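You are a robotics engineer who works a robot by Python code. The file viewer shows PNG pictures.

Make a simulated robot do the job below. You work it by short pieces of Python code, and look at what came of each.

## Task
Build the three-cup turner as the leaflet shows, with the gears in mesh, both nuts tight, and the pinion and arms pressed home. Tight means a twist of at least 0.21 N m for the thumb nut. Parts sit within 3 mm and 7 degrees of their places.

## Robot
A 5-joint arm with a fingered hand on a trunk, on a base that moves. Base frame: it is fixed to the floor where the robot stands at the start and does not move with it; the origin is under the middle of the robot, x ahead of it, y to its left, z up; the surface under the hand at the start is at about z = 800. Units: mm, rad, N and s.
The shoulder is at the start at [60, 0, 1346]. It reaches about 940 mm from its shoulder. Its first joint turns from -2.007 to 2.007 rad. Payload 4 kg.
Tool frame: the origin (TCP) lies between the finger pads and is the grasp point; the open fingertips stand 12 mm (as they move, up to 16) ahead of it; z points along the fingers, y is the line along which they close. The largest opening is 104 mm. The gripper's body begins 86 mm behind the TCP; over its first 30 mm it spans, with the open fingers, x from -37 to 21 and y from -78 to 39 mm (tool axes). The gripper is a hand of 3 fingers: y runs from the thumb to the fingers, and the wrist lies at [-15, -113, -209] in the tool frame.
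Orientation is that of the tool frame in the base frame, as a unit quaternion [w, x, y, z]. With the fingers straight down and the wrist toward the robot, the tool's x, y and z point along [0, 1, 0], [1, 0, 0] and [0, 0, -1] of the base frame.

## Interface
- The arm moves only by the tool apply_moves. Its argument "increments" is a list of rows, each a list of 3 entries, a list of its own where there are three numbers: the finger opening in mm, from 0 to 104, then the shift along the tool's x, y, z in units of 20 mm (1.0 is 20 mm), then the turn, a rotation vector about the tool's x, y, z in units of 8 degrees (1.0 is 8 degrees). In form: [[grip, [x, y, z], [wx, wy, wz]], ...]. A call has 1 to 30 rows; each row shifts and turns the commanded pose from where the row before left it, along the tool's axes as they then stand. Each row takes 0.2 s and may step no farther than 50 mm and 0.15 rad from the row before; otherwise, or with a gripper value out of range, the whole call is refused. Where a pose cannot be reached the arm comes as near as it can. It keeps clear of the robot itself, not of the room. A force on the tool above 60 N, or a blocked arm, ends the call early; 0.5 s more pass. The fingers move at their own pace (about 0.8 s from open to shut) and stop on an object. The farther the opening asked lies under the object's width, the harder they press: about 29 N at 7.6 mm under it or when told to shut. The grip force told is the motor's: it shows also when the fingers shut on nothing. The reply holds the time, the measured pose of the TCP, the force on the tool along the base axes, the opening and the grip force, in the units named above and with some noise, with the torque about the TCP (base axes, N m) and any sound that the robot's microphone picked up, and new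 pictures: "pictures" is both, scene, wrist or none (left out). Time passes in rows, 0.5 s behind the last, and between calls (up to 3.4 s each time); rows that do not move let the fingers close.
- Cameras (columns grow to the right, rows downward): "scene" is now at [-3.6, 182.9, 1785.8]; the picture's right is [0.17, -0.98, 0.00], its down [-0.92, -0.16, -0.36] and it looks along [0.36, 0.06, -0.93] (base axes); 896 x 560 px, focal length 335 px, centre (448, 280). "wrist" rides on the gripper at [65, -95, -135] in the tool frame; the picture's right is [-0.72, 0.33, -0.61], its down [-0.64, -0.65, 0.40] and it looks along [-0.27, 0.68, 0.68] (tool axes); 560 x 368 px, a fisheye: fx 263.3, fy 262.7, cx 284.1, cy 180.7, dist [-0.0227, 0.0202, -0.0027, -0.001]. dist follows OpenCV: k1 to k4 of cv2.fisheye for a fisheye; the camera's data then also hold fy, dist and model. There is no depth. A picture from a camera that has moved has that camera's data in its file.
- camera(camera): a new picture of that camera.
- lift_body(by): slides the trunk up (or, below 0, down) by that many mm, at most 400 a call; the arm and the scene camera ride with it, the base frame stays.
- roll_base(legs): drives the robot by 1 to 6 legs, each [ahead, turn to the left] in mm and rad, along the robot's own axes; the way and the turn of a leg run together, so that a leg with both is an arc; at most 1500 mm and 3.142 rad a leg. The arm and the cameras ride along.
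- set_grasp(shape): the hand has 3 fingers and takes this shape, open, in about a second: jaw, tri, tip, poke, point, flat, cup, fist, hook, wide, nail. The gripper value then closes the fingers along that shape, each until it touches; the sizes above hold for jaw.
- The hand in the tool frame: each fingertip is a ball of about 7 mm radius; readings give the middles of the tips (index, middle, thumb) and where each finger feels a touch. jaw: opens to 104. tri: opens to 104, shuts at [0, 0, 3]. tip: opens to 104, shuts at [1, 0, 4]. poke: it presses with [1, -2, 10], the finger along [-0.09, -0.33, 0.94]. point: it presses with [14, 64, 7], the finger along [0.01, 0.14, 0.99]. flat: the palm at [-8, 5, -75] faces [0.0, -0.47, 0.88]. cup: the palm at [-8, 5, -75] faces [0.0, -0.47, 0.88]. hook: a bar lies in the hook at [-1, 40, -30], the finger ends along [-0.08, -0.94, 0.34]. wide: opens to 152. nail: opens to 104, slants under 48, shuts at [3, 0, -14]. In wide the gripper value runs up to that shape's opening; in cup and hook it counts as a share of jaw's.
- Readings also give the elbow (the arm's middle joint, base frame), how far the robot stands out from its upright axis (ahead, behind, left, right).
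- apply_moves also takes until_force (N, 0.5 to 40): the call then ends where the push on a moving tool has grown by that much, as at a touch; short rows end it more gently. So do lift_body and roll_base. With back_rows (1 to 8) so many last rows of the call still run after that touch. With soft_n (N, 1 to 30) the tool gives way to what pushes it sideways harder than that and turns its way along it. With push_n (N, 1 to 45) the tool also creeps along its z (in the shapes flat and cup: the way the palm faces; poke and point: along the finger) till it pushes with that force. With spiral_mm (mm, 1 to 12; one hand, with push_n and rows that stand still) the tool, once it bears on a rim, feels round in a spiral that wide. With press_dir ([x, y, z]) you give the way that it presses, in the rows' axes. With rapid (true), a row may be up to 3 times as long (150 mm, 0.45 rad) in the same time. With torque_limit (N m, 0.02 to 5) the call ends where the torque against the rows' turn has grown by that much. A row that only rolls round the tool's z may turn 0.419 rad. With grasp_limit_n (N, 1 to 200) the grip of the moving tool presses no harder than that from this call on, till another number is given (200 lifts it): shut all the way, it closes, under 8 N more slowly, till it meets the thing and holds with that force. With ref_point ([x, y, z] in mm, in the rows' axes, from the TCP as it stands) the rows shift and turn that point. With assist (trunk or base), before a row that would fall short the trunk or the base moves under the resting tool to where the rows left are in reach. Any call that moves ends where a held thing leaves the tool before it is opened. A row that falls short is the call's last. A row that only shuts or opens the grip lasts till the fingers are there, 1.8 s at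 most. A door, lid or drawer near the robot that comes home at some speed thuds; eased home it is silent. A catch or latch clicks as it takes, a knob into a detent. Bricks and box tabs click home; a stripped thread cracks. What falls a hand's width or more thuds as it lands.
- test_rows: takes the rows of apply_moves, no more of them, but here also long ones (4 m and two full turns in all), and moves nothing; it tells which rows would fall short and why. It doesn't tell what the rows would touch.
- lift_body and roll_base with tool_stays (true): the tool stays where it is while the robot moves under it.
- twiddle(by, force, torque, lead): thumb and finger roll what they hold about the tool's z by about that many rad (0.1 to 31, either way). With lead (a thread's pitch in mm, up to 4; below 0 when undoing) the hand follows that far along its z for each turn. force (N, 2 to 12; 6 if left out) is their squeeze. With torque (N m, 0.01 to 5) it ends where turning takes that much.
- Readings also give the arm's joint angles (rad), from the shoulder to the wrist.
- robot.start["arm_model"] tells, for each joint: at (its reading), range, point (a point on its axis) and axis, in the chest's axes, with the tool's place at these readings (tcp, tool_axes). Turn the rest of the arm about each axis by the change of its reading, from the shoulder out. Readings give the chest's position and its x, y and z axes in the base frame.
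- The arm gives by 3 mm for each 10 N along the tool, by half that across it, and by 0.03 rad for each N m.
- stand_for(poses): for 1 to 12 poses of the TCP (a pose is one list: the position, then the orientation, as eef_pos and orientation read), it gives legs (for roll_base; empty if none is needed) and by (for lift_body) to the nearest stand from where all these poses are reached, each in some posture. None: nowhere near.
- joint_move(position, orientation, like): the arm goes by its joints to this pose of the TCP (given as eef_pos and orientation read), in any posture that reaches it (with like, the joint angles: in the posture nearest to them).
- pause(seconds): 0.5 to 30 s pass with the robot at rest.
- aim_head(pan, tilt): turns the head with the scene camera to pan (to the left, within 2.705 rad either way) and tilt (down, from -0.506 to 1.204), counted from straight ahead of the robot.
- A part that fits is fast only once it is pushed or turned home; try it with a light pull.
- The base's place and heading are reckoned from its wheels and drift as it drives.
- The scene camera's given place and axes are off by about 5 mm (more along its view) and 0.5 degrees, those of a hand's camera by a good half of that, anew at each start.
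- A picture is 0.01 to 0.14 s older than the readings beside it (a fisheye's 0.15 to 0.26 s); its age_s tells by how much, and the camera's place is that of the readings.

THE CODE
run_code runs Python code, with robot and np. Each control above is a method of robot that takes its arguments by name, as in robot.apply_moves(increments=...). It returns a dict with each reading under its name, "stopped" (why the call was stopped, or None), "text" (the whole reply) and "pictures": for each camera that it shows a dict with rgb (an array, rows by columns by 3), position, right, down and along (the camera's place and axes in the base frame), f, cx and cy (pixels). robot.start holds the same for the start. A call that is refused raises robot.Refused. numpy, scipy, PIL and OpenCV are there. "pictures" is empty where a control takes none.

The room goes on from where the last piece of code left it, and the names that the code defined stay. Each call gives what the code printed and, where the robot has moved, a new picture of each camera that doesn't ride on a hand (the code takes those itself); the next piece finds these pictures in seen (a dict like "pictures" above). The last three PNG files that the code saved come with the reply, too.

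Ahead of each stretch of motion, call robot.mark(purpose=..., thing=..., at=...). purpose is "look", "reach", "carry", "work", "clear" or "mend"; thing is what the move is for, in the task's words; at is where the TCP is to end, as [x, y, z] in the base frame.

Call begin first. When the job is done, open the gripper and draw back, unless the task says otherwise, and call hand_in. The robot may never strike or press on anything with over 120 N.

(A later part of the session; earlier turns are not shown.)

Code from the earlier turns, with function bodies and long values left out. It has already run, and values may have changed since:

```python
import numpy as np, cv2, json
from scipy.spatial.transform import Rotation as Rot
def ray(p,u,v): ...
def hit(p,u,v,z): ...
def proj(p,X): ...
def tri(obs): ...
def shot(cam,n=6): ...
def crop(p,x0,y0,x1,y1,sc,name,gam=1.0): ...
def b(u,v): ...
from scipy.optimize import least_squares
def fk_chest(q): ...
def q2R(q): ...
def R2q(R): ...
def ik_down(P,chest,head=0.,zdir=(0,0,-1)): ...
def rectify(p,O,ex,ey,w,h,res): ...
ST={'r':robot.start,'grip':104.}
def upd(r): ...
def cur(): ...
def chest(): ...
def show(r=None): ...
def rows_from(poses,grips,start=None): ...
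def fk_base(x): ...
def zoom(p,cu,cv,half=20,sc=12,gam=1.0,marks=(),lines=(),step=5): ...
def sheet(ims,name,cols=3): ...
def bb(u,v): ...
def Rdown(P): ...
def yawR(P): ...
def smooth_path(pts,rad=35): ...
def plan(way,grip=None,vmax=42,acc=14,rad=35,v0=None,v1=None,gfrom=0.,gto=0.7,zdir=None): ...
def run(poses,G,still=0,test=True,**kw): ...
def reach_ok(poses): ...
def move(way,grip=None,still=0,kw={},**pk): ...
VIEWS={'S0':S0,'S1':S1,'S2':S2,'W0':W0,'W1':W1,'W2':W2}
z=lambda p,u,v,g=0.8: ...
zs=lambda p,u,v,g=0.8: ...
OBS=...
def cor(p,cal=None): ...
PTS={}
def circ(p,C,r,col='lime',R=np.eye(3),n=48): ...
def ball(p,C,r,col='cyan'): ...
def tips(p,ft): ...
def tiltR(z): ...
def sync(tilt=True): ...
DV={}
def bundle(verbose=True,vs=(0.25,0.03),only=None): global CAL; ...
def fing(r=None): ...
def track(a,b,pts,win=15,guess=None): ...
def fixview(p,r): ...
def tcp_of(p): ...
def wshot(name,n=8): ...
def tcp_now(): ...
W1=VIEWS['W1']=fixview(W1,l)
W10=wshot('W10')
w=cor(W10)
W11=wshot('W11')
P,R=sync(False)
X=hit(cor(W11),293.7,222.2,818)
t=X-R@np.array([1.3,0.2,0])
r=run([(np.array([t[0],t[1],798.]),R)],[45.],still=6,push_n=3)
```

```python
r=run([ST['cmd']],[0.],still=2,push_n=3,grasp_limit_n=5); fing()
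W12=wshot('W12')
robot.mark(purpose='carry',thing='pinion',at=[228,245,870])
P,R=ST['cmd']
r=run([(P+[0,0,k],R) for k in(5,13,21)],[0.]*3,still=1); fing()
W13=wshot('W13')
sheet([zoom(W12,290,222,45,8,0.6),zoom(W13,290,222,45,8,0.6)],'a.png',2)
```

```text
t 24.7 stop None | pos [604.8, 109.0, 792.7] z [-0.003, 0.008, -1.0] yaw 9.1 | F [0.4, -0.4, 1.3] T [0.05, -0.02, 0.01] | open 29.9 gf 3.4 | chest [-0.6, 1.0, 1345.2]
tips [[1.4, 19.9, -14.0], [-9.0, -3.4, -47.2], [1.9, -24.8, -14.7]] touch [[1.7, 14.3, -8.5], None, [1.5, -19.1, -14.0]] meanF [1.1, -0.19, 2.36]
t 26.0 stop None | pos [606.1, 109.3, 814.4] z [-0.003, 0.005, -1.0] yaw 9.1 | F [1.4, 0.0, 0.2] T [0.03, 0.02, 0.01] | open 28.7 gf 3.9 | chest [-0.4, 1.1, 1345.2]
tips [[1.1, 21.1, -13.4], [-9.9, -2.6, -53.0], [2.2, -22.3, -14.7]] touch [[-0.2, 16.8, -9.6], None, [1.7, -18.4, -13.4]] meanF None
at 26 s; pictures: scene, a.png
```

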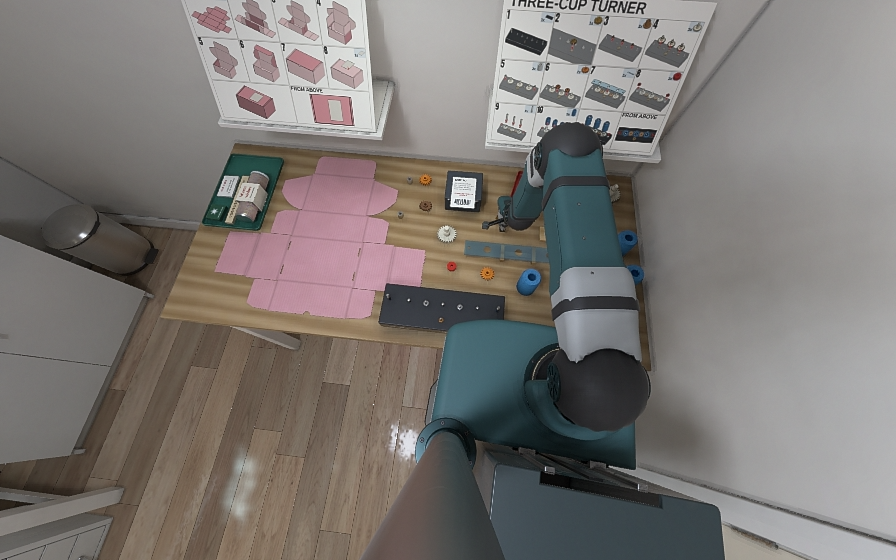

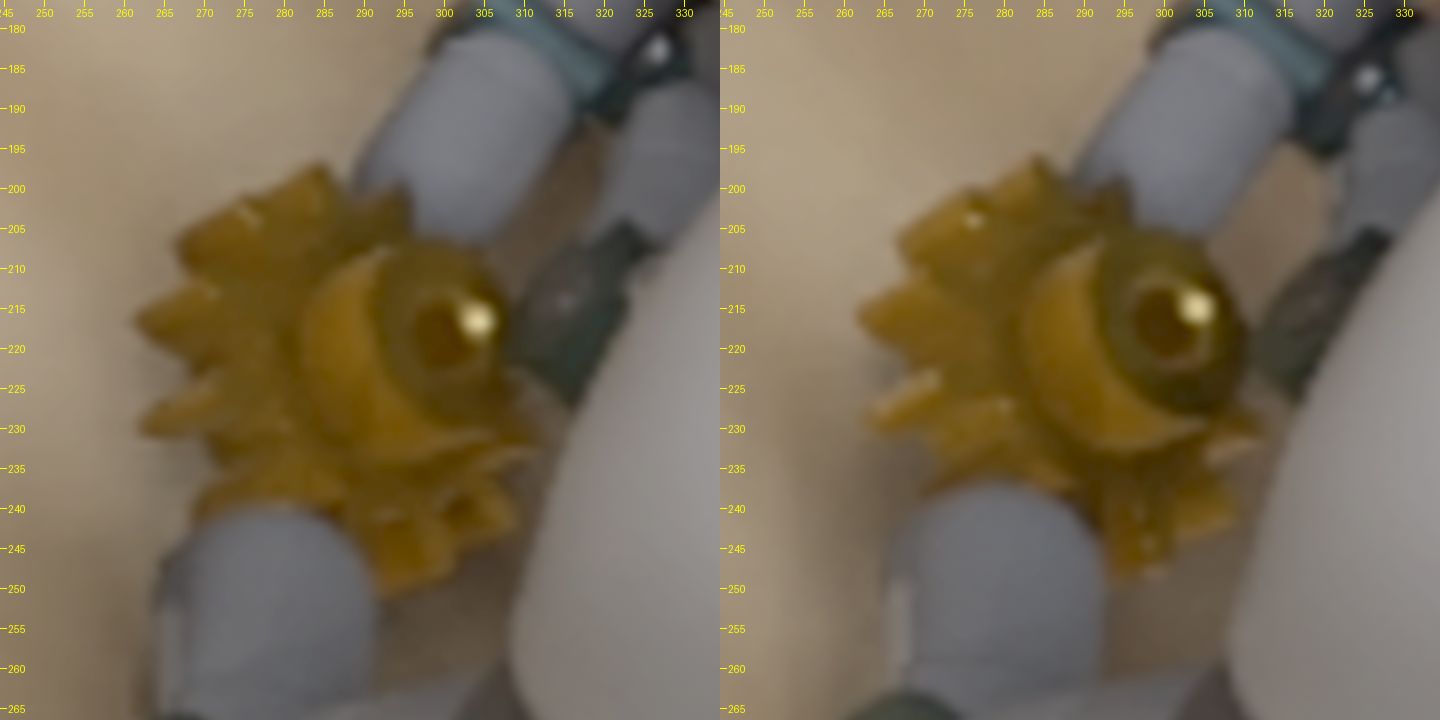

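```python
P,R=sync(); 
r=move([(600,111,885),(420,175,905),(230,244,895)],vmax=40,acc=12,rad=60,still=1); fing()
W14=wshot('W14'); S3=VIEWS['S3']=shot('scene',8)
crop(W14,0,0,560,368,3,'a.png',0.8)
```

```text
t 29.3 stop None | pos [248.1, 238.5, 896.0] z [0.001, 0.004, -1.0] yaw 48.4 | F [0.4, -0.1, -0.8] T [0.02, 0.01, -0.02] | open 27.4 gf 5.5 | chest [-0.5, 1.1, 1345.2]
tips [[2.7, 21.3, -13.7], [-8.8, -3.2, -55.6], [2.2, -22.3, -14.7]] touch [[0.5, 15.9, -10.1], None, [2.8, -16.2, -11.3]] meanF None
at 29 s; pictures: scene, a.png
```

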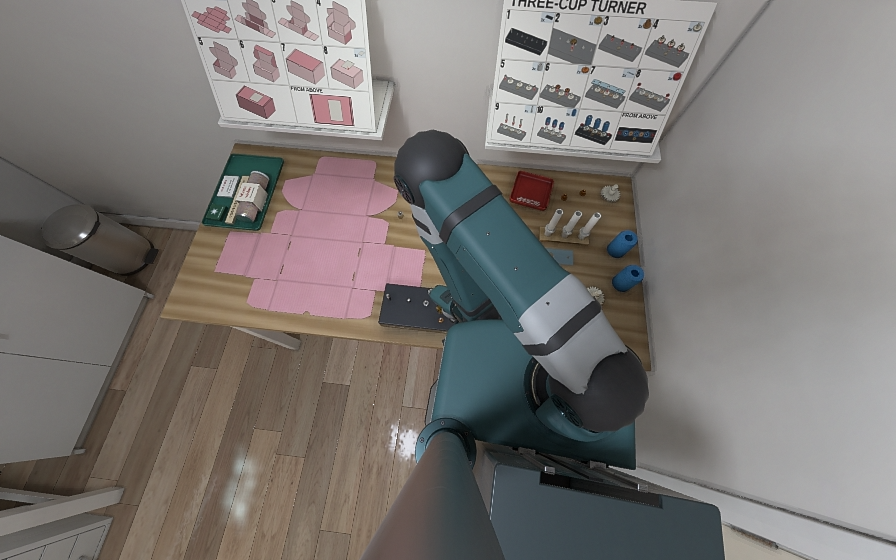

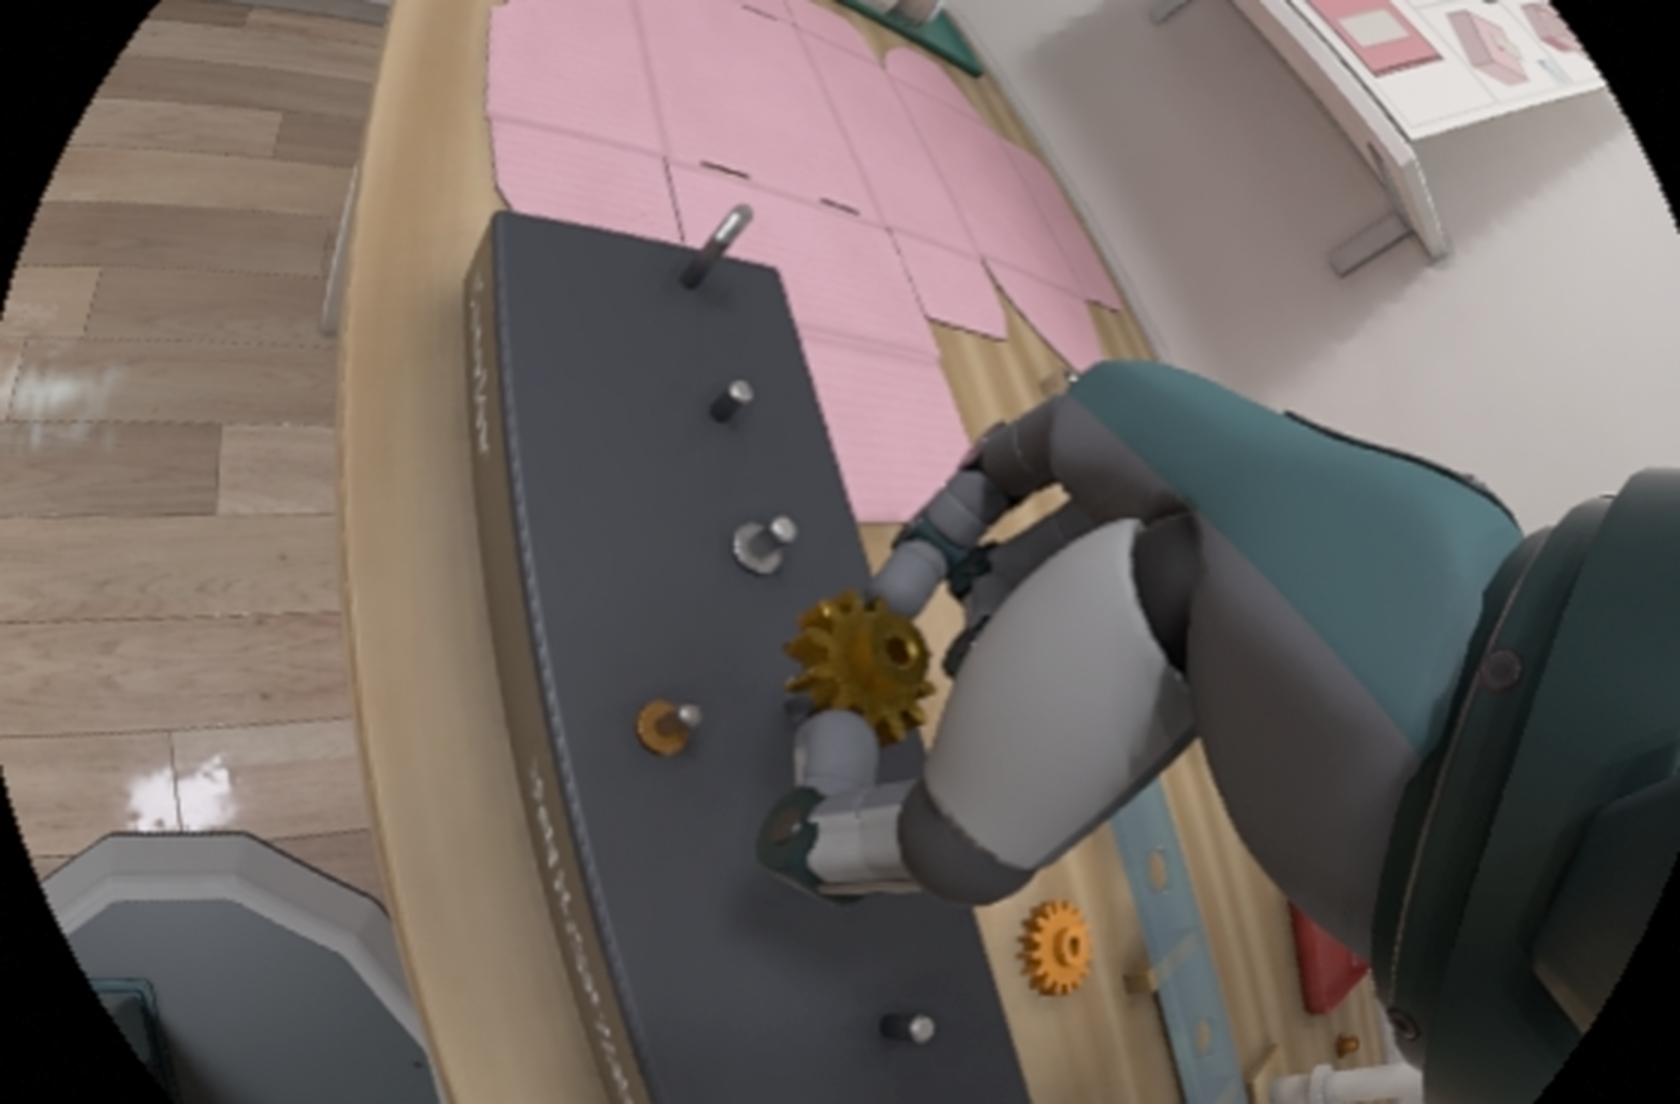

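```python
print(ST['r']['text'])
def test(P,start=None):
    P=np.array(P,float); rows=rows_from([(P,yawR(P))],[ST['grip']],start or ST['cmd'])
    return robot.test_rows(increments=rows)['text']
print(robot.test_rows(increments=[[0,[0,0,0],[0,0,0]]])['text'])
for P in [(230,244,895),(228,243,860),(228,243,835),(270,245,850)]:
    print(P,test(P))
sheet([z(W14,247,71),z(W14,246,130),z(W14,260,176),z(W14,229,238),z(W14,307,342),z(W14,357,314),z(W14,230,94),z(W14,240,136),z(W14,252,182),z(W14,221,242),z(W14,297,341),z(W14,166,71),z(W14,259,89),z(W1,125,125),z(W1,218,134)],'a.png',5)
```

```text
clock: 29.3
eef_pos: [248.1, 238.5, 896.0]
orientation: [0.0, 0.355, 0.935, 0.002]
contact_force: [0.4, -0.1, -0.8]
ft_torque: [0.02, 0.01, -0.02]
opening: 27.4
gripper_force: 5.5
shape: nail
fingertips: [[2.7, 21.3, -13.7], [-8.8, -3.2, -55.6], [2.2, -22.3, -14.7]]
touch: [[0.5, 15.9, -10.1], -, [2.8, -16.2, -11.3]]
joint angles: [-0.852, 1.203, 0.0, 2.447, 0.0, -1.155, 0.007]
elbow: [279.0, 248.9, 1431.5]
out of reach, approached as far as the arm can: row 14 (row 14: the arm would meet the robot's body; short by 15.0 mm and 0.035 rad)
joints allow a turn about the tool's z of: [0.0, 0.0]
trunk travel left (down, up): [-859.0, 131.0]
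robot x, y, heading: [0.2, -3.4, -0.002]
stands out: [357.0, 286.0, 330.0, 326.0]
chest position: [-0.5, 1.1, 1345.2]
chest axes: [[1.0, 0.0, -0.0001], [0.0, 1.0, -0.0002], [0.0001, 0.0002, 1.0]]
head pan, tilt: [0.173, 1.201]
every row is in reach
fingertips at the last pose, as now bent (base frame): [[262.0, 256.0, 909.0], [255.0, 231.0, 951.0], [233.0, 223.0, 910.0]]
(230, 244, 895) every row is in reach
fingertips at the last pose, as now bent (base frame): [[262.0, 256.0, 909.0], [255.0, 231.0, 951.0], [233.0, 223.0, 910.0]]
(228, 243, 860) every row is in reach
fingertips at the last pose, as now bent (base frame): [[259.0, 256.0, 874.0], [253.0, 230.0, 916.0], [231.0, 222.0, 875.0]]
(228, 243, 835) every row is in reach
fingertips at the last pose, as now bent (base frame): [[259.0, 256.0, 849.0], [253.0, 230.0, 891.0], [231.0, 222.0, 850.0]]
(270, 245, 850) every row is in reach
fingertips at the last pose, as now bent (base frame): [[303.0, 254.0, 864.0], [295.0, 229.0, 906.0], [272.0, 223.0, 865.0]]
at 29 s; pictures: scene, a.png
```

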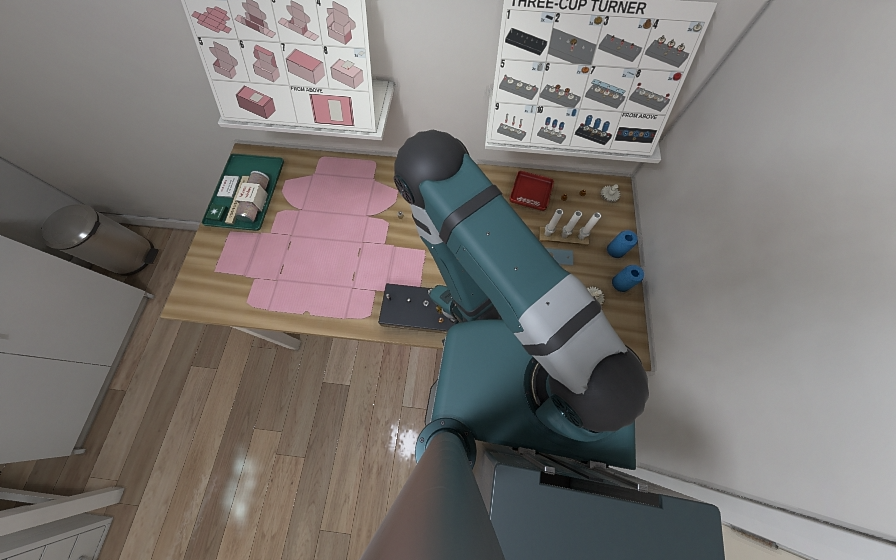

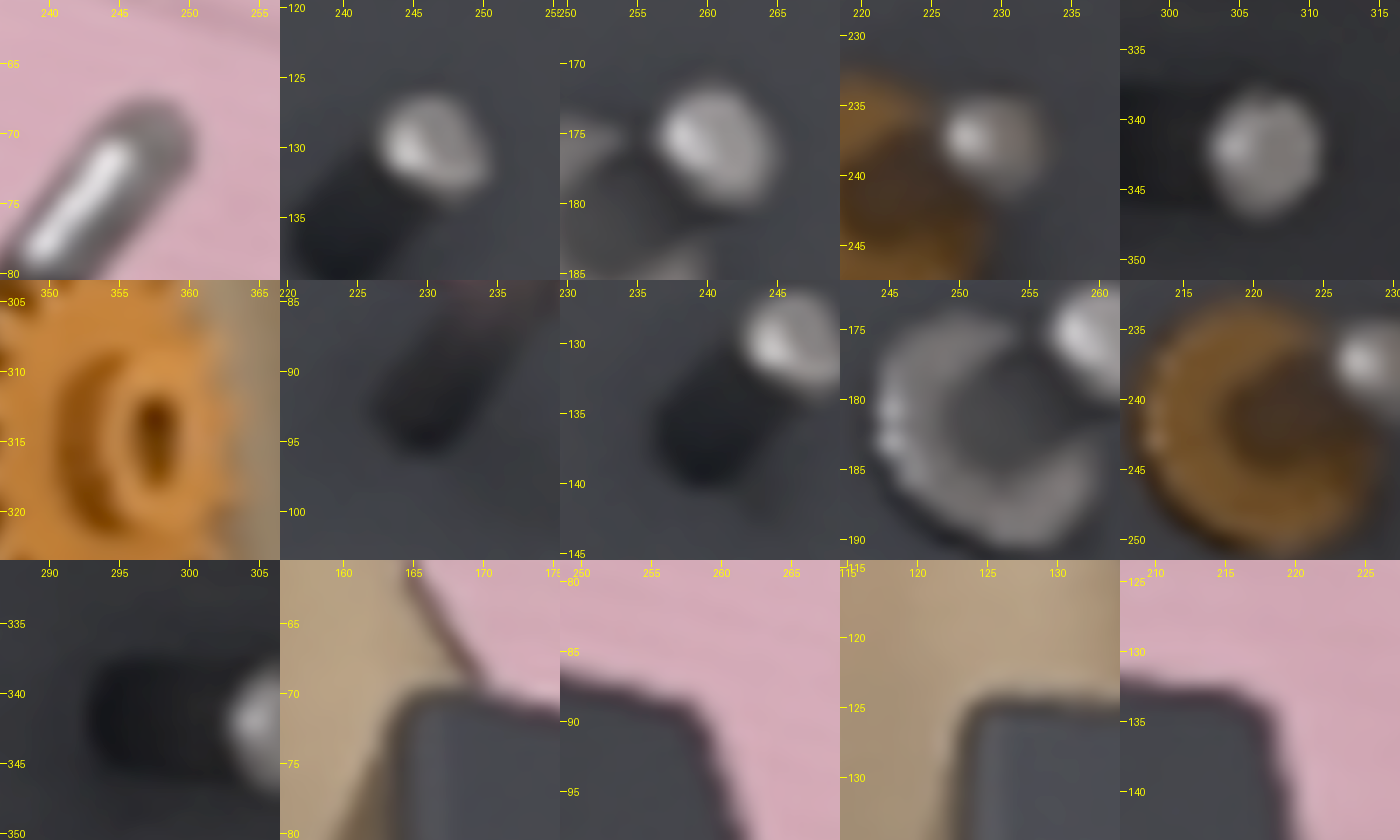

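```python
for n,uv in {'SL':(247.2,70.6),'P1':(246.6,129.7),'I1':(260.9,176),'M':(229.8,237.7),'or1':(357.7,315)}.items(): OBS[n]['W14']=uv
OBS['P3']={'W14':(306.9,342.3),'S0':(476.8,307)}
OBS['SLf']={'W14':(229.4,92.9),'W1':(185.7,143)}; OBS['P1f']={'W14':(240,136.5),'W1':(192.5,189.6)}
OBS['I1c']={'W14':(252.4,181.5),'W1':(201,234.3)}; OBS['Mc']={'W14':(221.3,241.5),'W1':(169.8,290.8)}
OBS['cNL']={'W14':(164.3,70),'W1':(123.3,124)}; OBS['cFL']={'W14':(258.8,88.8),'W1':(217.8,133.2)}
bundle(vs=(0.4,0.06),only=['SL','P1','I1','P2','I2','P3','M','SLf','P1f','I1c','Mc','cNL','cFL','or1','pinion'])
sync()
for P in [(226,243,880),(226,243,860),(226,243,835),(270,245,850),(275,145,850),(280,85,870),(280,85,920),(275,145,1000)]:
    print(P,test(P).split('\nfingertips')[0])
```

```text
cal [ -2.16   1.15  -1.73  -0.1    0.27  -0.28   5.98   2.38 -10.63  -0.11
  -0.18   0.19] 
 sd [0.55 0.56 1.58 0.17 0.14 0.11 3.86 3.68 2.59 0.19 0.22 0.13] cost 51.5 dof 80
pinion [599.25 107.26 818.68] [1.5 0.7 1.7] {'W2': [0.4, -0.1], 'W0': [-0.3, 0.1], 'W1': [0.2, 0.1], 'S0': [-0.3, 0.2], 'W3': [-0.1, 0.0]}
or1 [411.94 126.75 814.99] [1.5 0.5 1.8] {'W1': [-0.3, 0.3], 'W0': [-0.1, -0.2], 'S0': [0.2, -0.3], 'W14': [0.0, 0.0]}
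SL [264.3  404.88 883.29] [1.7 1.4 2. ] {'W1': [0.3, 0.1], 'S0': [-0.2, 0.7], 'W14': [-0.1, -0.0]}
P1 [267.12 345.5  859.95] [1.6 1.1 2.1] {'W1': [0.2, -0.1], 'S0': [0.1, 0.3], 'W14': [-0.1, 0.0]}
I1 [270.59 295.46 862.01] [1.5 0.8 2. ] {'W1': [0.1, 0.0], 'S0': [0.1, 0.1], 'W14': [-0.1, -0.1]}
P2 [271.16 245.04 864.04] [3.  0.6 6.1] {'W1': [-0.0, 0.1], 'S0': [-0.1, -0.1]}
I2 [273.13 195.57 869.15] [2.1 0.9 3.8] {'W1': [-0.0, 0.0], 'S0': [-0.0, -0.1]}
M [228.31 242.54 862.33] [1.3 0.6 1.9] {'W1': [-0.1, -0.1], 'S0': [0.2, -0.0], 'W14': [0.0, 0.0]}
P3 [278.18 144.38 859.82] [1.7 0.8 2.1] {'W14': [0.0, -0.0], 'S0': [0.1, 0.1]}
SLf [262.7  401.97 848.37] [1.8 1.8 2.5] {'W14': [-0.0, -0.0], 'W1': [0.0, 0.0]}
P1f [266.46 344.63 848.42] [1.7 1.2 2.3] {'W14': [0.1, 0.1], 'W1': [-0.1, -0.1]}
I1c [269.17 295.26 850.05] [1.6 0.9 2.2] {'W14': [-0.0, -0.0], 'W1': [0.0, 0.0]}
Mc [227.91 242.67 848.63] [1.3 0.6 2.1] {'W14': [0.1, 0.1], 'W1': [-0.1, -0.1]}
cNL [188.1  419.51 843.5 ] [1.4 2.  2.5] {'W14': [-0.3, -0.2], 'W1': [0.3, 0.2]}
cFL [307.99 423.64 847.78] [2.2 2.1 2.7] {'W14': [-0.1, -0.1], 'W1': [0.1, 0.1]}
tips [[-0.2, 0.3], [-0.3, -0.1], [0.4, 0.3], [0.0, -0.5]]
(226, 243, 880) would fall short: row 1 (row 1: the arm would meet the robot's body; short by 26.0 mm and 0.07 rad; the last pose is in reach with the trunk moved by 50.0 mm; with assist the robot looks for a place from which the rows are in reach)
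(226, 243, 860) would fall short: row 1 (row 1: the arm would meet the robot's body; short by 25.0 mm and 0.035 rad; another posture of the arm reaches the last pose; with assist the robot looks for a place from which the rows are in reach)
(226, 243, 835) every row is in reach
(270, 245, 850) every row is in reach
(275, 145, 850) every row is in reach
(280, 85, 870) every row is in reach
(280, 85, 920) would fall short: row 1 (row 1: the arm would meet the robot's body; short by 98.0 mm and 0.349 rad; the last pose is in reach with the trunk moved by 50.0 mm; with assist the robot looks for a place from which the rows are in reach)
(275, 145, 1000) would fall short: row 1 (row 1: the arm would meet the robot's body; short by 142.0 mm and 0.314 rad; the last pose is in reach with the trunk moved by 100.0 mm; with assist the robot looks for a place from which the rows are in reach)
at 29 s; pictures: scene
```

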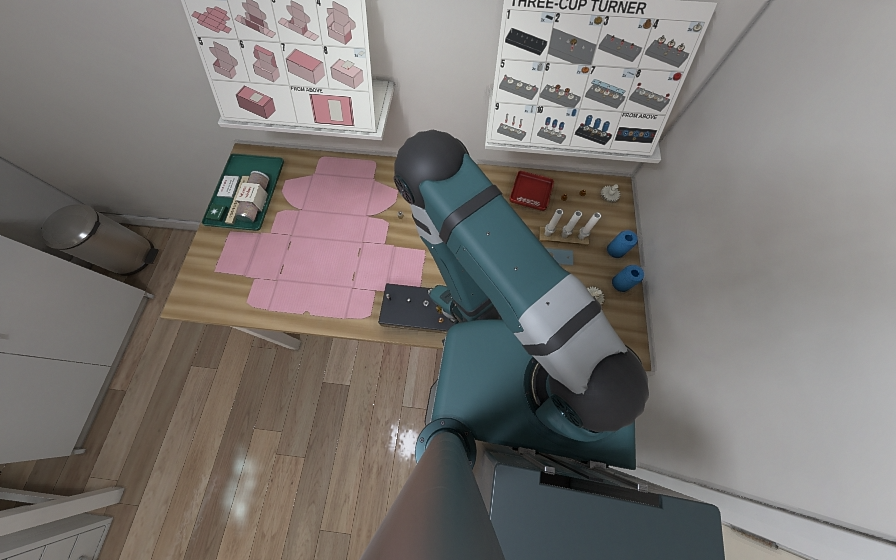

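```python
def run(poses,G,still=0,test=True,**kw):
    rows=rows_from(poses,G,ST['cmd'])+[[float(G[-1]),[0,0,0],[0,0,0]]]*still
    if test and 'assist' not in kw:
        t=robot.test_rows(increments=rows)['text']
        if not t.startswith('every row is in reach'): raise Exception(t)
    kw.setdefault('pictures','none')
    r=upd(robot.apply_moves(increments=rows,**kw)); ST['grip']=float(G[-1])
    odd=r['stopped'] or 'out of reach' in r['text']
    if odd or 'push_n' in kw or 'soft_n' in kw: P,R=cur(); ST['cmd']=(P,tiltR(R[:,2])@yawR(P))
    else: ST['cmd']=poses[-1]
    show(r)
    std=('clock','eef_pos','orientation','contact_force','ft_torque','opening','gripper_force','shape','fingertips','touch','joint angles','elbow','joints allow','trunk travel','robot x','stands out','chest ','head pan','mean force')
    for l in r['text'].split('\n'):
        if not l.startswith(std): print('   >>',l)
    return r
def move(way,grip=None,still=0,kw={},**pk):
    poses,G=plan(way,grip,**pk); return run(poses,G,still,**kw)
def intool(p,u,v,zt):
    w=cor(p); P,R=tcp_of(p); o=R.T@(w['position']-P); d=R.T@ray(w,u,v); return o+d*(zt-o[2])/d[2]
r=upd(robot.lift_body(by=60,tool_stays=True)); show()
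sync()
h=intool(W14,300,216.3,-25.3); print(h)
T=np.array([227.8,242.5,880]); T=T-yawR(T)@np.array([h[0],h[1],0])
r=move([T],vmax=12,acc=6,still=1); fing()
W15=wshot('W15'); sheet([zoom(W15,270,215,55,12,0.6)],'a.png')
```

```text
t 31.4 stop None | pos [249.1, 239.3, 894.6] z [-0.0, 0.004, -1.0] yaw 48.4 | F [0.3, -0.1, -0.7] T [-0.05, -0.01, -0.01] | open 27.4 gf 5.0 | chest [-0.3, 1.7, 1363.5]
[  2.46  -1.03 -25.3 ]
t 32.8 stop None | pos [232.5, 241.5, 880.1] z [0.001, 0.002, -1.0] yaw 51.5 | F [0.0, 0.1, -1.3] T [0.01, -0.03, 0.0] | open 27.4 gf 4.7 | chest [-0.4, 1.6, 1363.5]
tips [[2.7, 21.3, -13.7], [-8.8, -3.2, -55.6], [2.2, -22.3, -14.7]] touch [[0.2, 15.8, -10.0], None, [2.8, -16.9, -10.8]] meanF None
at 33 s; pictures: scene, a.png
```

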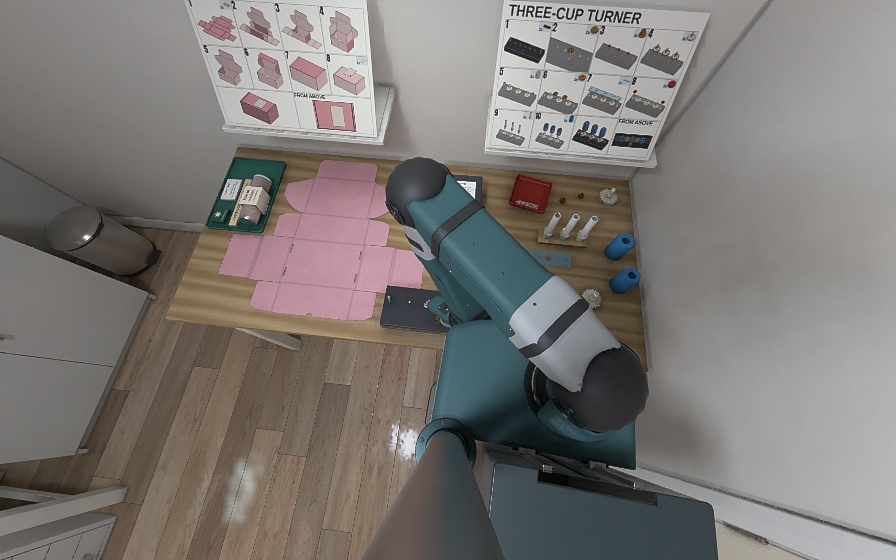

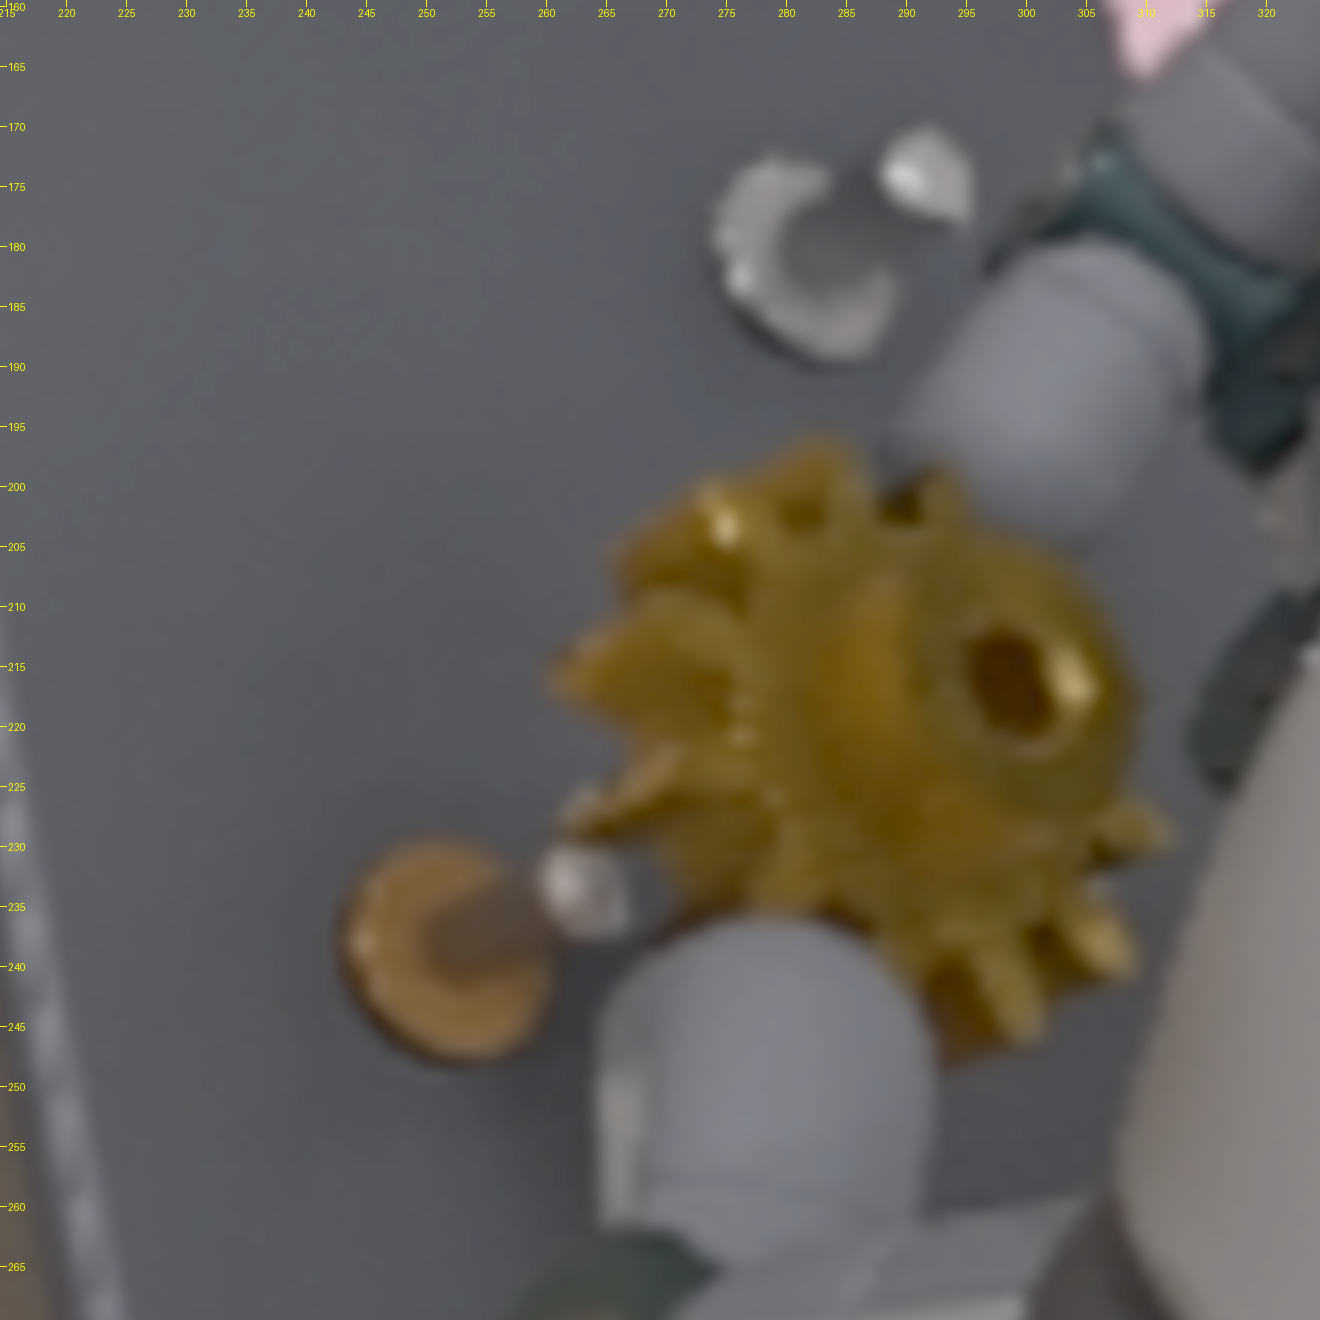

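```python
def gearpoly(N,ph,m=2.5,tip=0.6):
    rp=m*N/2; prof=[(rp-1.25*m,2.0),(rp,1.7),(rp+m,tip)]; pts=[]
    for k in range(N):
        a=ph+2*np.pi*k/N
        for r_,h in prof: pts.append((r_*np.cos(a-h/r_),r_*np.sin(a-h/r_)))
        for r_,h in prof[::-1]: pts.append((r_*np.cos(a+h/r_),r_*np.sin(a+h/r_)))
    pts.append(pts[0]); return np.array(pts)
def gearline(p,C,N,ph,col='lime',R=np.eye(3)):
    g=gearpoly(N,ph); X=np.array(C,float)+np.c_[g,0*g[:,0]]@R.T
    return ([tuple(q) for q in proj(p,X)],col)
OBS['M']['W15']=(263.3,233.7); OBS['Mc']['W15']=(252.2,238.4); OBS['I1']['W15']=(291.8,174); OBS['I1c']['W15']=(282,180.7)
sheet([z(W15,277,128),z(W15,275,70),z(W15,334,335),z(W15,194,68),z(W15,282,90)],'b.png',5)
# pinion in hand: tooth tips (bottom b / top t) and hole
w=cor(W15); P,R=tcp_of(W15)
obs=[('b',0,(265.6,206.3)),('b',1,(260.4,216)),('b',2,(261.3,229.3)),('t',-1,(283.6,196.2)),('t',-2,(292.7,198.4)),('t',0,(274,200)),('t',5,(300.3,246.2)),('t',6,(308.8,240.8)),('t',7,(311.8,229.3)),('b',5,(293.3,248.3))]
def f(x,show=False):
    Rt=Rot.from_rotvec([x[3],x[4],0]).as_matrix(); C=x[:3]; r_=[]
    for k,i,uv in obs:
        a=x[5]+i*np.pi/6; X=C+Rt@np.array([17.5*np.cos(a),17.5*np.sin(a),0 if k=='b' else x[6]]); r_+=list((proj(w,X)-uv)/0.6)
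    r_+=list((proj(w,C+Rt@[0,0,18])-[299.8,216.3])/0.3)
    return np.r_[r_,(C[2]-(P[2]+7.3))/0.5,(x[6]-10)/1]
best=min((least_squares(f,[231,242,887,0,0,a0,10],loss='soft_l1') for a0 in np.arange(0,6.28,.5)),key=lambda s:s.cost)
x=best.x; print(x[:3],np.degrees(x[3:6]),x[6],best.fun.round(1))
Rt=Rot.from_rotvec([x[3],x[4],0]).as_matrix(); C=x[:3]; print('in tool',R.T@(C-P))
sheet([zoom(W15,285,222,35,16,0.6,lines=[gearline(w,C,12,x[5],'white',Rt),gearline(w,C+Rt@[0,0,10],12,x[5],'red',Rt),circ(w,C+Rt@[0,0,18],8,R=Rt),circ(w,C+Rt@[0,0,18],3,R=Rt)])],'a.png')
```

```text
[231.67 242.12 886.39] [ -2.17  -2.59 127.5 ] 9.195244070204607 [-0.2 -1.   0.   0.   0.4  0.5 -1.6 -0.8  1.6 -0.8 -1.3  0.4  0.2  1.
  0.2 -0.3  0.9  0.7 -2.9  3.6  0.6 -0.6 -2.1 -0.8]
in tool [ 0.81 -0.04 -6.26]
at 33 s; pictures: b.png, a.png
```

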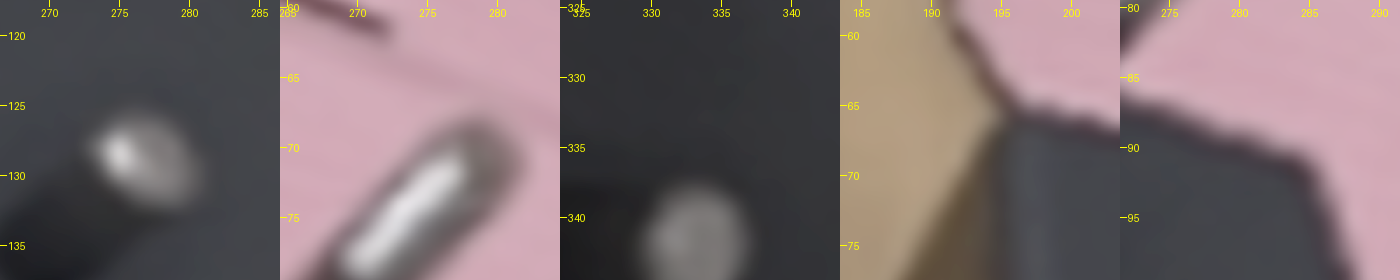

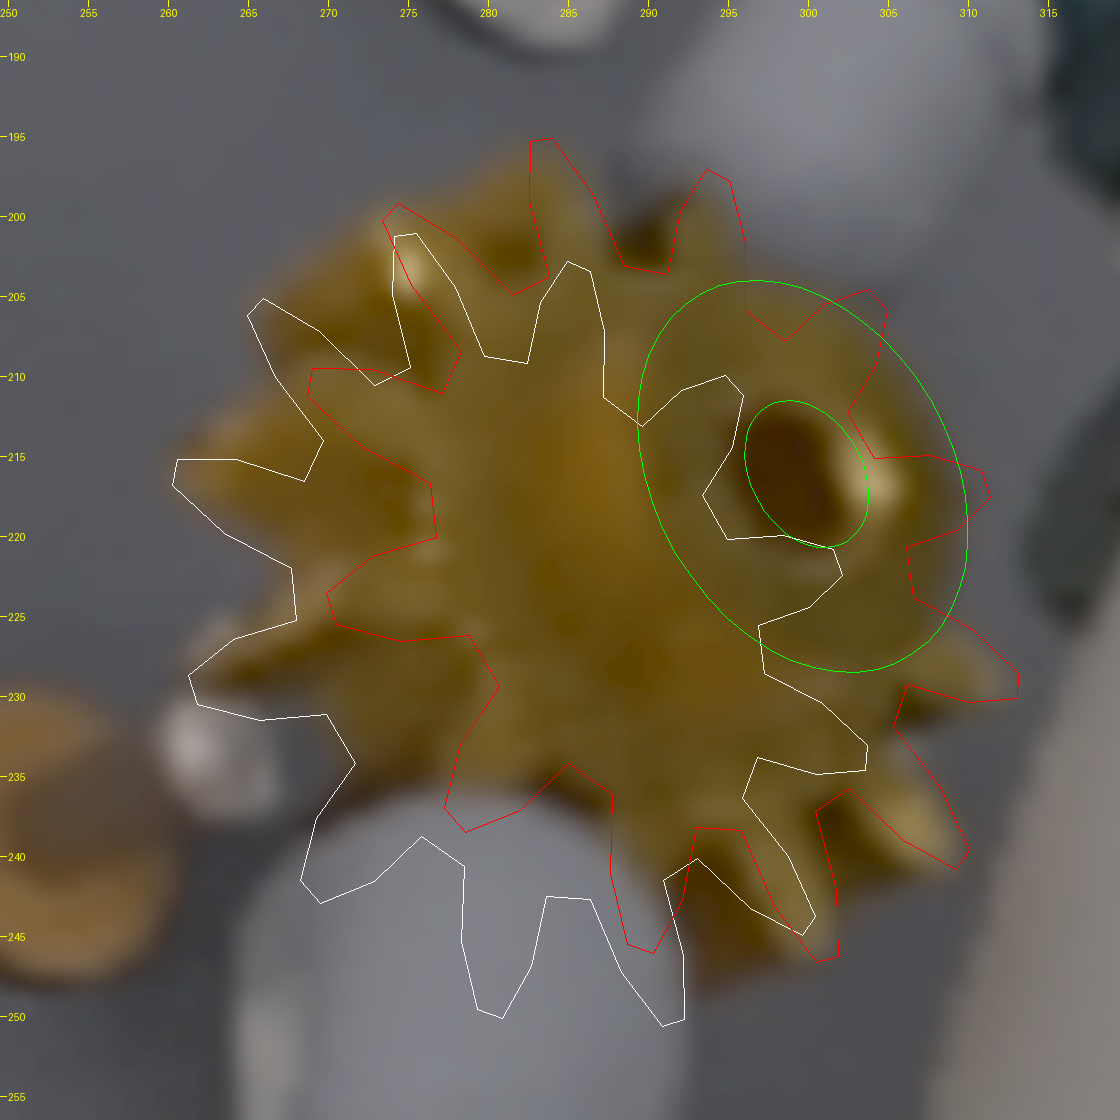

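```python
OBS['P1']['W15']=(277,128.8); OBS['SL']['W15']=(278.8,70.9); OBS['P3']['W15']=(333.4,342); OBS['cFL']['W15']=(285.2,90.6)
bundle(vs=(0.4,0.06),only=['SL','P1','I1','P2','I2','P3','M','SLf','P1f','I1c','Mc','cNL','cFL']); print(DV['W14'],DV['W15'])
w=cor(W15)
for zz in(860,862,864): print(hit(w,263.3,233.7,zz))
for zz in(847,849,851): print(hit(w,252.2,238.4,zz))
best=least_squares(f,x,loss='soft_l1'); x=best.x; print(x[:3],np.degrees(x[3:6]))
```

```text
cal [-2.36  1.26 -1.89 -0.06  0.32 -0.23  5.48  3.35 -8.4  -0.03 -0.15  0.23] 
 sd [0.56 0.57 1.54 0.17 0.15 0.11 3.8  3.72 2.53 0.2  0.22 0.14] cost 69.0 dof 96
SL [264.92 404.14 884.25] [1.7 1.4 1.8] {'W1': [0.4, 0.2], 'S0': [-0.1, 0.6], 'W14': [0.2, 0.0], 'W15': [-0.4, -0.3]}
P1 [267.72 345.21 860.61] [1.5 1.  1.8] {'W1': [0.2, -0.1], 'S0': [0.2, 0.2], 'W14': [-0.1, 0.1], 'W15': [-0.0, -0.1]}
I1 [270.6  295.15 863.5 ] [1.5 0.8 1.7] {'W1': [0.0, -0.0], 'S0': [0.1, 0.1], 'W14': [-0.0, -0.3], 'W15': [-0.0, 0.3]}
P2 [271.25 244.95 865.38] [2.9 0.6 6.1] {'W1': [-0.0, 0.0], 'S0': [-0.1, -0.1]}
I2 [273.23 195.7  870.25] [2.  0.9 3.8] {'W1': [-0.0, 0.0], 'S0': [-0.0, -0.1]}
M [228.56 242.47 863.65] [1.2 0.6 1.7] {'W1': [-0.1, -0.0], 'S0': [0.2, -0.0], 'W14': [0.1, -0.1], 'W15': [-0.1, 0.1]}
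P3 [277.72 145.22 861.7 ] [1.6 0.7 1.9] {'W14': [0.2, -0.3], 'S0': [-0.1, 0.2], 'W15': [-0.1, 0.3]}
SLf [263.35 401.63 849.13] [1.8 1.7 2.4] {'W14': [-0.0, -0.0], 'W1': [0.0, 0.0]}
P1f [267.01 344.35 849.21] [1.7 1.2 2.2] {'W14': [0.1, 0.1], 'W1': [-0.1, -0.1]}
I1c [270.1  295.18 850.03] [1.5 0.8 1.9] {'W14': [-0.1, 0.2], 'W1': [0.1, 0.1], 'W15': [-0.0, -0.3]}
Mc [228.61 242.7  848.75] [1.3 0.6 1.8] {'W14': [-0.0, 0.2], 'W1': [-0.1, -0.2], 'W15': [0.1, -0.0]}
cNL [188.92 419.23 844.14] [1.4 2.  2.4] {'W14': [-0.3, -0.2], 'W1': [0.3, 0.2]}
cFL [309.16 423.96 847.71] [2.1 1.8 2.4] {'W14': [-0.2, 0.1], 'W1': [0.1, 0.0], 'W15': [0.1, -0.1]}
tips [[-0.2, 0.3], [-0.3, -0.0], [0.5, 0.3], [0.1, -0.5]]
[ 0.12 -0.27  0.07  0.03 -0.02 -0.04] [-1.93 -0.03 -0.78  0.02 -0.07  0.01]
[234.06 243.38 860.  ]
[232.58 242.9  862.  ]
[231.09 242.42 864.  ]
[232.34 243.   847.  ]
[231.   242.56 849.  ]
[229.65 242.12 851.  ]
[231.54 242.11 886.42] [ -2.1   -2.61 127.47]
at 33 s; pictures: none, as the robot has not moved
```

```python
from scipy import ndimage as ndi
def blob(p,uv,half=9,frac=0.45,dbg=None):
    sc=8; x0,y0=int(round(uv[0]))-half,int(round(uv[1]))-half; n=2*half
    M=np.array([[1/sc,0,x0-0.5+0.5/sc],[0,1/sc,y0-0.5+0.5/sc]])
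    g=cv2.warpAffine(p['rgb'].astype(np.float32).mean(2),M,(n*sc,n*sc),flags=cv2.INTER_CUBIC|cv2.WARP_INVERSE_MAP)
    sm=ndi.gaussian_filter(g,2*sc); yy,xx=np.mgrid[:n*sc,:n*sc]; c=np.array([(uv[0]-x0+.5)*sc,(uv[1]-y0+.5)*sc])
    near=np.hypot(xx-c[0],yy-c[1])<4.5*sc; k=np.unravel_index(np.argmax(np.where(near,sm,-1)),g.shape)
    core=np.hypot(xx-k[1],yy-k[0])<2.6*sc; bg=np.percentile(g,45); th=bg+frac*(np.percentile(g[core],25)-bg)
    m=ndi.binary_opening(g>th,iterations=6); lab,_=ndi.label(m); m=lab==lab[k]
    if lab[k]==0: return None
    cy,cx=ndi.center_of_mass(m); return np.array([cx/sc+x0-0.5+0.5/sc,cy/sc+y0-0.5+0.5/sc]),2*np.sqrt(m.sum()/np.pi)/sc
for v in('W1','W14','W15'):
    print(v,[(n,(blob(VIEWS[v],OBS[n][v])[0]-OBS[n][v]).round(2).tolist(),round(blob(VIEWS[v],OBS[n][v])[1],1)) for n in('P1','I1','P2','I2','P3','M') if v in OBS[n]])
def camfit(p,obs,sig=1.5,rs=0.06):
    # true shift of the camera (base axes) from known points
    w=cor(p)
    def g(x):
        q=dict(w); q['position']=w['position']+x[:3]; Rr=Rot.from_rotvec(np.radians(x[3:])).as_matrix()
        for k in('right','down','along'): q[k]=Rr@w[k]
        return q
    f=lambda x: np.r_[np.concatenate([(proj(g(x),X)-uv)/0.25 for X,uv in obs]),x[:3]/sig,x[3:]/rs]
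    s=least_squares(f,np.zeros(6)); print('cam shift',s.x,'res px',(s.fun[:-6]*0.25).round(1)); return g(s.x),s.x
def pinobs(p,names):
    o=[]
    for n in names:
        b_=blob(p,proj(cor(p),PTS[n]))
        if b_ is not None: o.append((PTS[n],b_[0])); print(n,b_[0],round(b_[1],1),end='; ')
    return o
PIN_T=R.T@(x[:3]-P); print(PIN_T)
Pc,Rc=ST['cmd']
r=run([(Pc-[0,0,k],Rc) for k in(5,12,17,20)],[0.]*4,still=1); fing()
W16=wshot('W16'); o=pinobs(W16,['P1','I1','P3']); w,dx=camfit(W16,o)
P,R=tcp_of(W16); print('bore',P+dx[:3]+R@PIN_T,'shaft',PTS['M'])
sheet([zoom(W16,285,205,55,10,0.6,marks=[proj(w,PTS[n]) for n in('M','Mc','I1')])],'a.png')
```

```text
W1 [('P1', [-0.18, -0.04], np.float64(6.8)), ('I1', [-0.39, 0.25], np.float64(7.2)), ('P2', [-0.03, -0.04], np.float64(7.3)), ('I2', [-0.29, -0.21], np.float64(7.3)), ('M', [-0.2, -0.01], np.float64(5.9))]
W14 [('P1', [-0.12, 0.19], np.float64(6.9)), ('I1', [-0.18, -0.29], np.float64(7.5)), ('P3', [-0.0, 0.09], np.float64(7.8)), ('M', [-0.48, -0.17], np.float64(6.6))]
W15 [('P1', [-0.13, 0.08], np.float64(6.5)), ('I1', [0.11, 0.16], np.float64(7.0)), ('P3', [-0.14, 0.27], np.float64(7.5)), ('M', [-0.28, -0.05], np.float64(7.4))]
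[ 0.91 -0.13 -6.29]
t 34.1 stop None | pos [230.8, 242.2, 859.9] z [-0.001, 0.003, -1.0] yaw 51.5 | F [-0.8, 0.4, -0.7] T [0.02, 0.0, 0.01] | open 27.6 gf 5.1 | chest [-0.4, 1.7, 1363.5]
tips [[2.7, 21.3, -13.7], [-8.8, -3.2, -55.6], [1.3, -22.8, -14.9]] touch [[-0.3, 16.7, -9.5], None, [2.5, -18.5, -11.2]] meanF None
P1 [290.01 118.33] 6.7; I1 [306.4  164.71] 6.9; P3 [352.25 342.75] 7.8; cam shift [-0.55  0.02 -0.03  0.03  0.   -0.  ] res px [-0.2 -0.3  0.4  0.3 -0.2 -0. ]
bore [229.37 242.6  866.27] shaft [228.56 242.47 863.65]
at 34 s; pictures: scene, a.png
```

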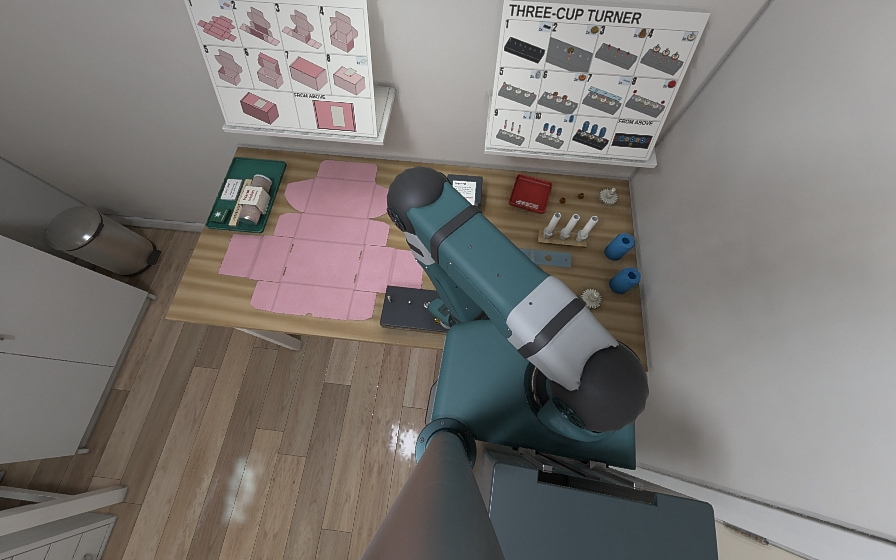

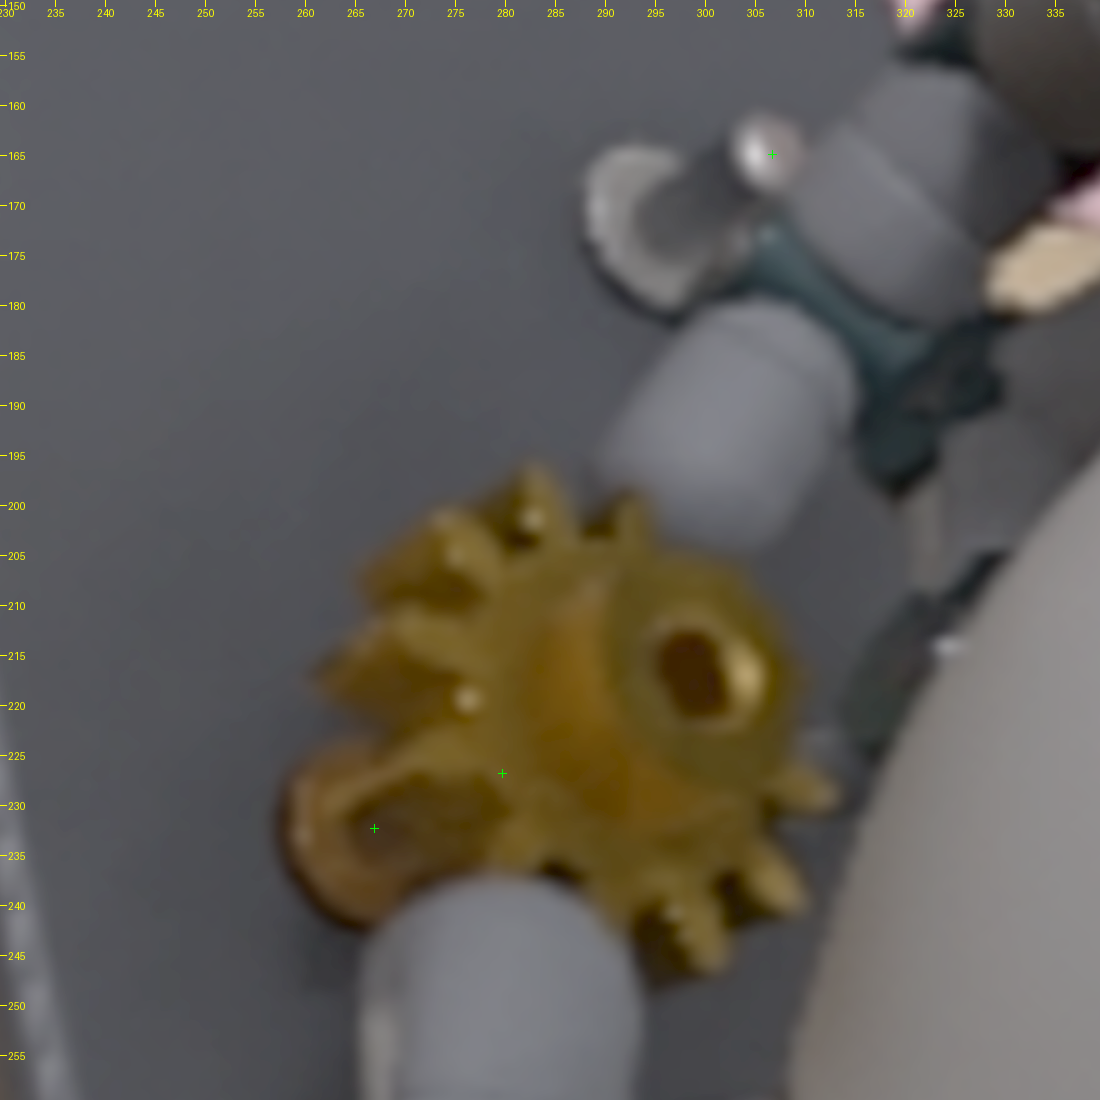

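```python
Pc,Rc=ST['cmd']
r=run([(Pc+[-0.4,0,-k],Rc) for k in np.arange(2,19,2)],[0.]*9,still=1,until_force=4); fing()
W17=wshot('W17'); o=pinobs(W17,['P1','P3']); w,dx=camfit(W17,o)
P,R=tcp_of(W17); print('bore',P+dx[:3]+R@PIN_T,'shaft',PTS['M'])
sheet([zoom(W17,285,205,55,10,0.6,marks=[proj(w,PTS[n]) for n in('M','Mc','I1')]+[proj(w,PTS['Mc']+[0,0,k]) for k in(18,22,26)])],'a.png')
```

```text
t 36.7 stop stopped in row 10: the force on the tool changed by as much as was asked; the commanded pose now lies on the row's line, as far along as the tool got | pos [230.5, 242.4, 843.6] z [-0.002, 0.005, -1.0] yaw 51.6 | F [2.1, -0.8, 0.8] T [0.06, 0.02, -0.02] | open 26.7 gf 4.5 | chest [-0.2, 1.4, 1363.4]
   >> heard: snap
   >> stopped in row 10: the force on the tool changed by as much as was asked; the commanded pose now lies on the row's line, as far along as the tool got
tips [[2.9, 20.2, -13.0], [-8.8, -3.2, -55.6], [2.6, -23.3, -14.5]] touch [[-1.2, 16.6, -9.0], None, [2.5, -18.1, -11.7]] meanF None
P1 [302.17 108.31] 6.9; P3 [370.73 342.66] 8.3; cam shift [-0.55  0.24 -0.64 -0.    0.    0.  ] res px [-0.  0. -0. -0.]
bore [229.13 243.08 849.28] shaft [228.56 242.47 863.65]
at 37 s; pictures: scene, a.png
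```

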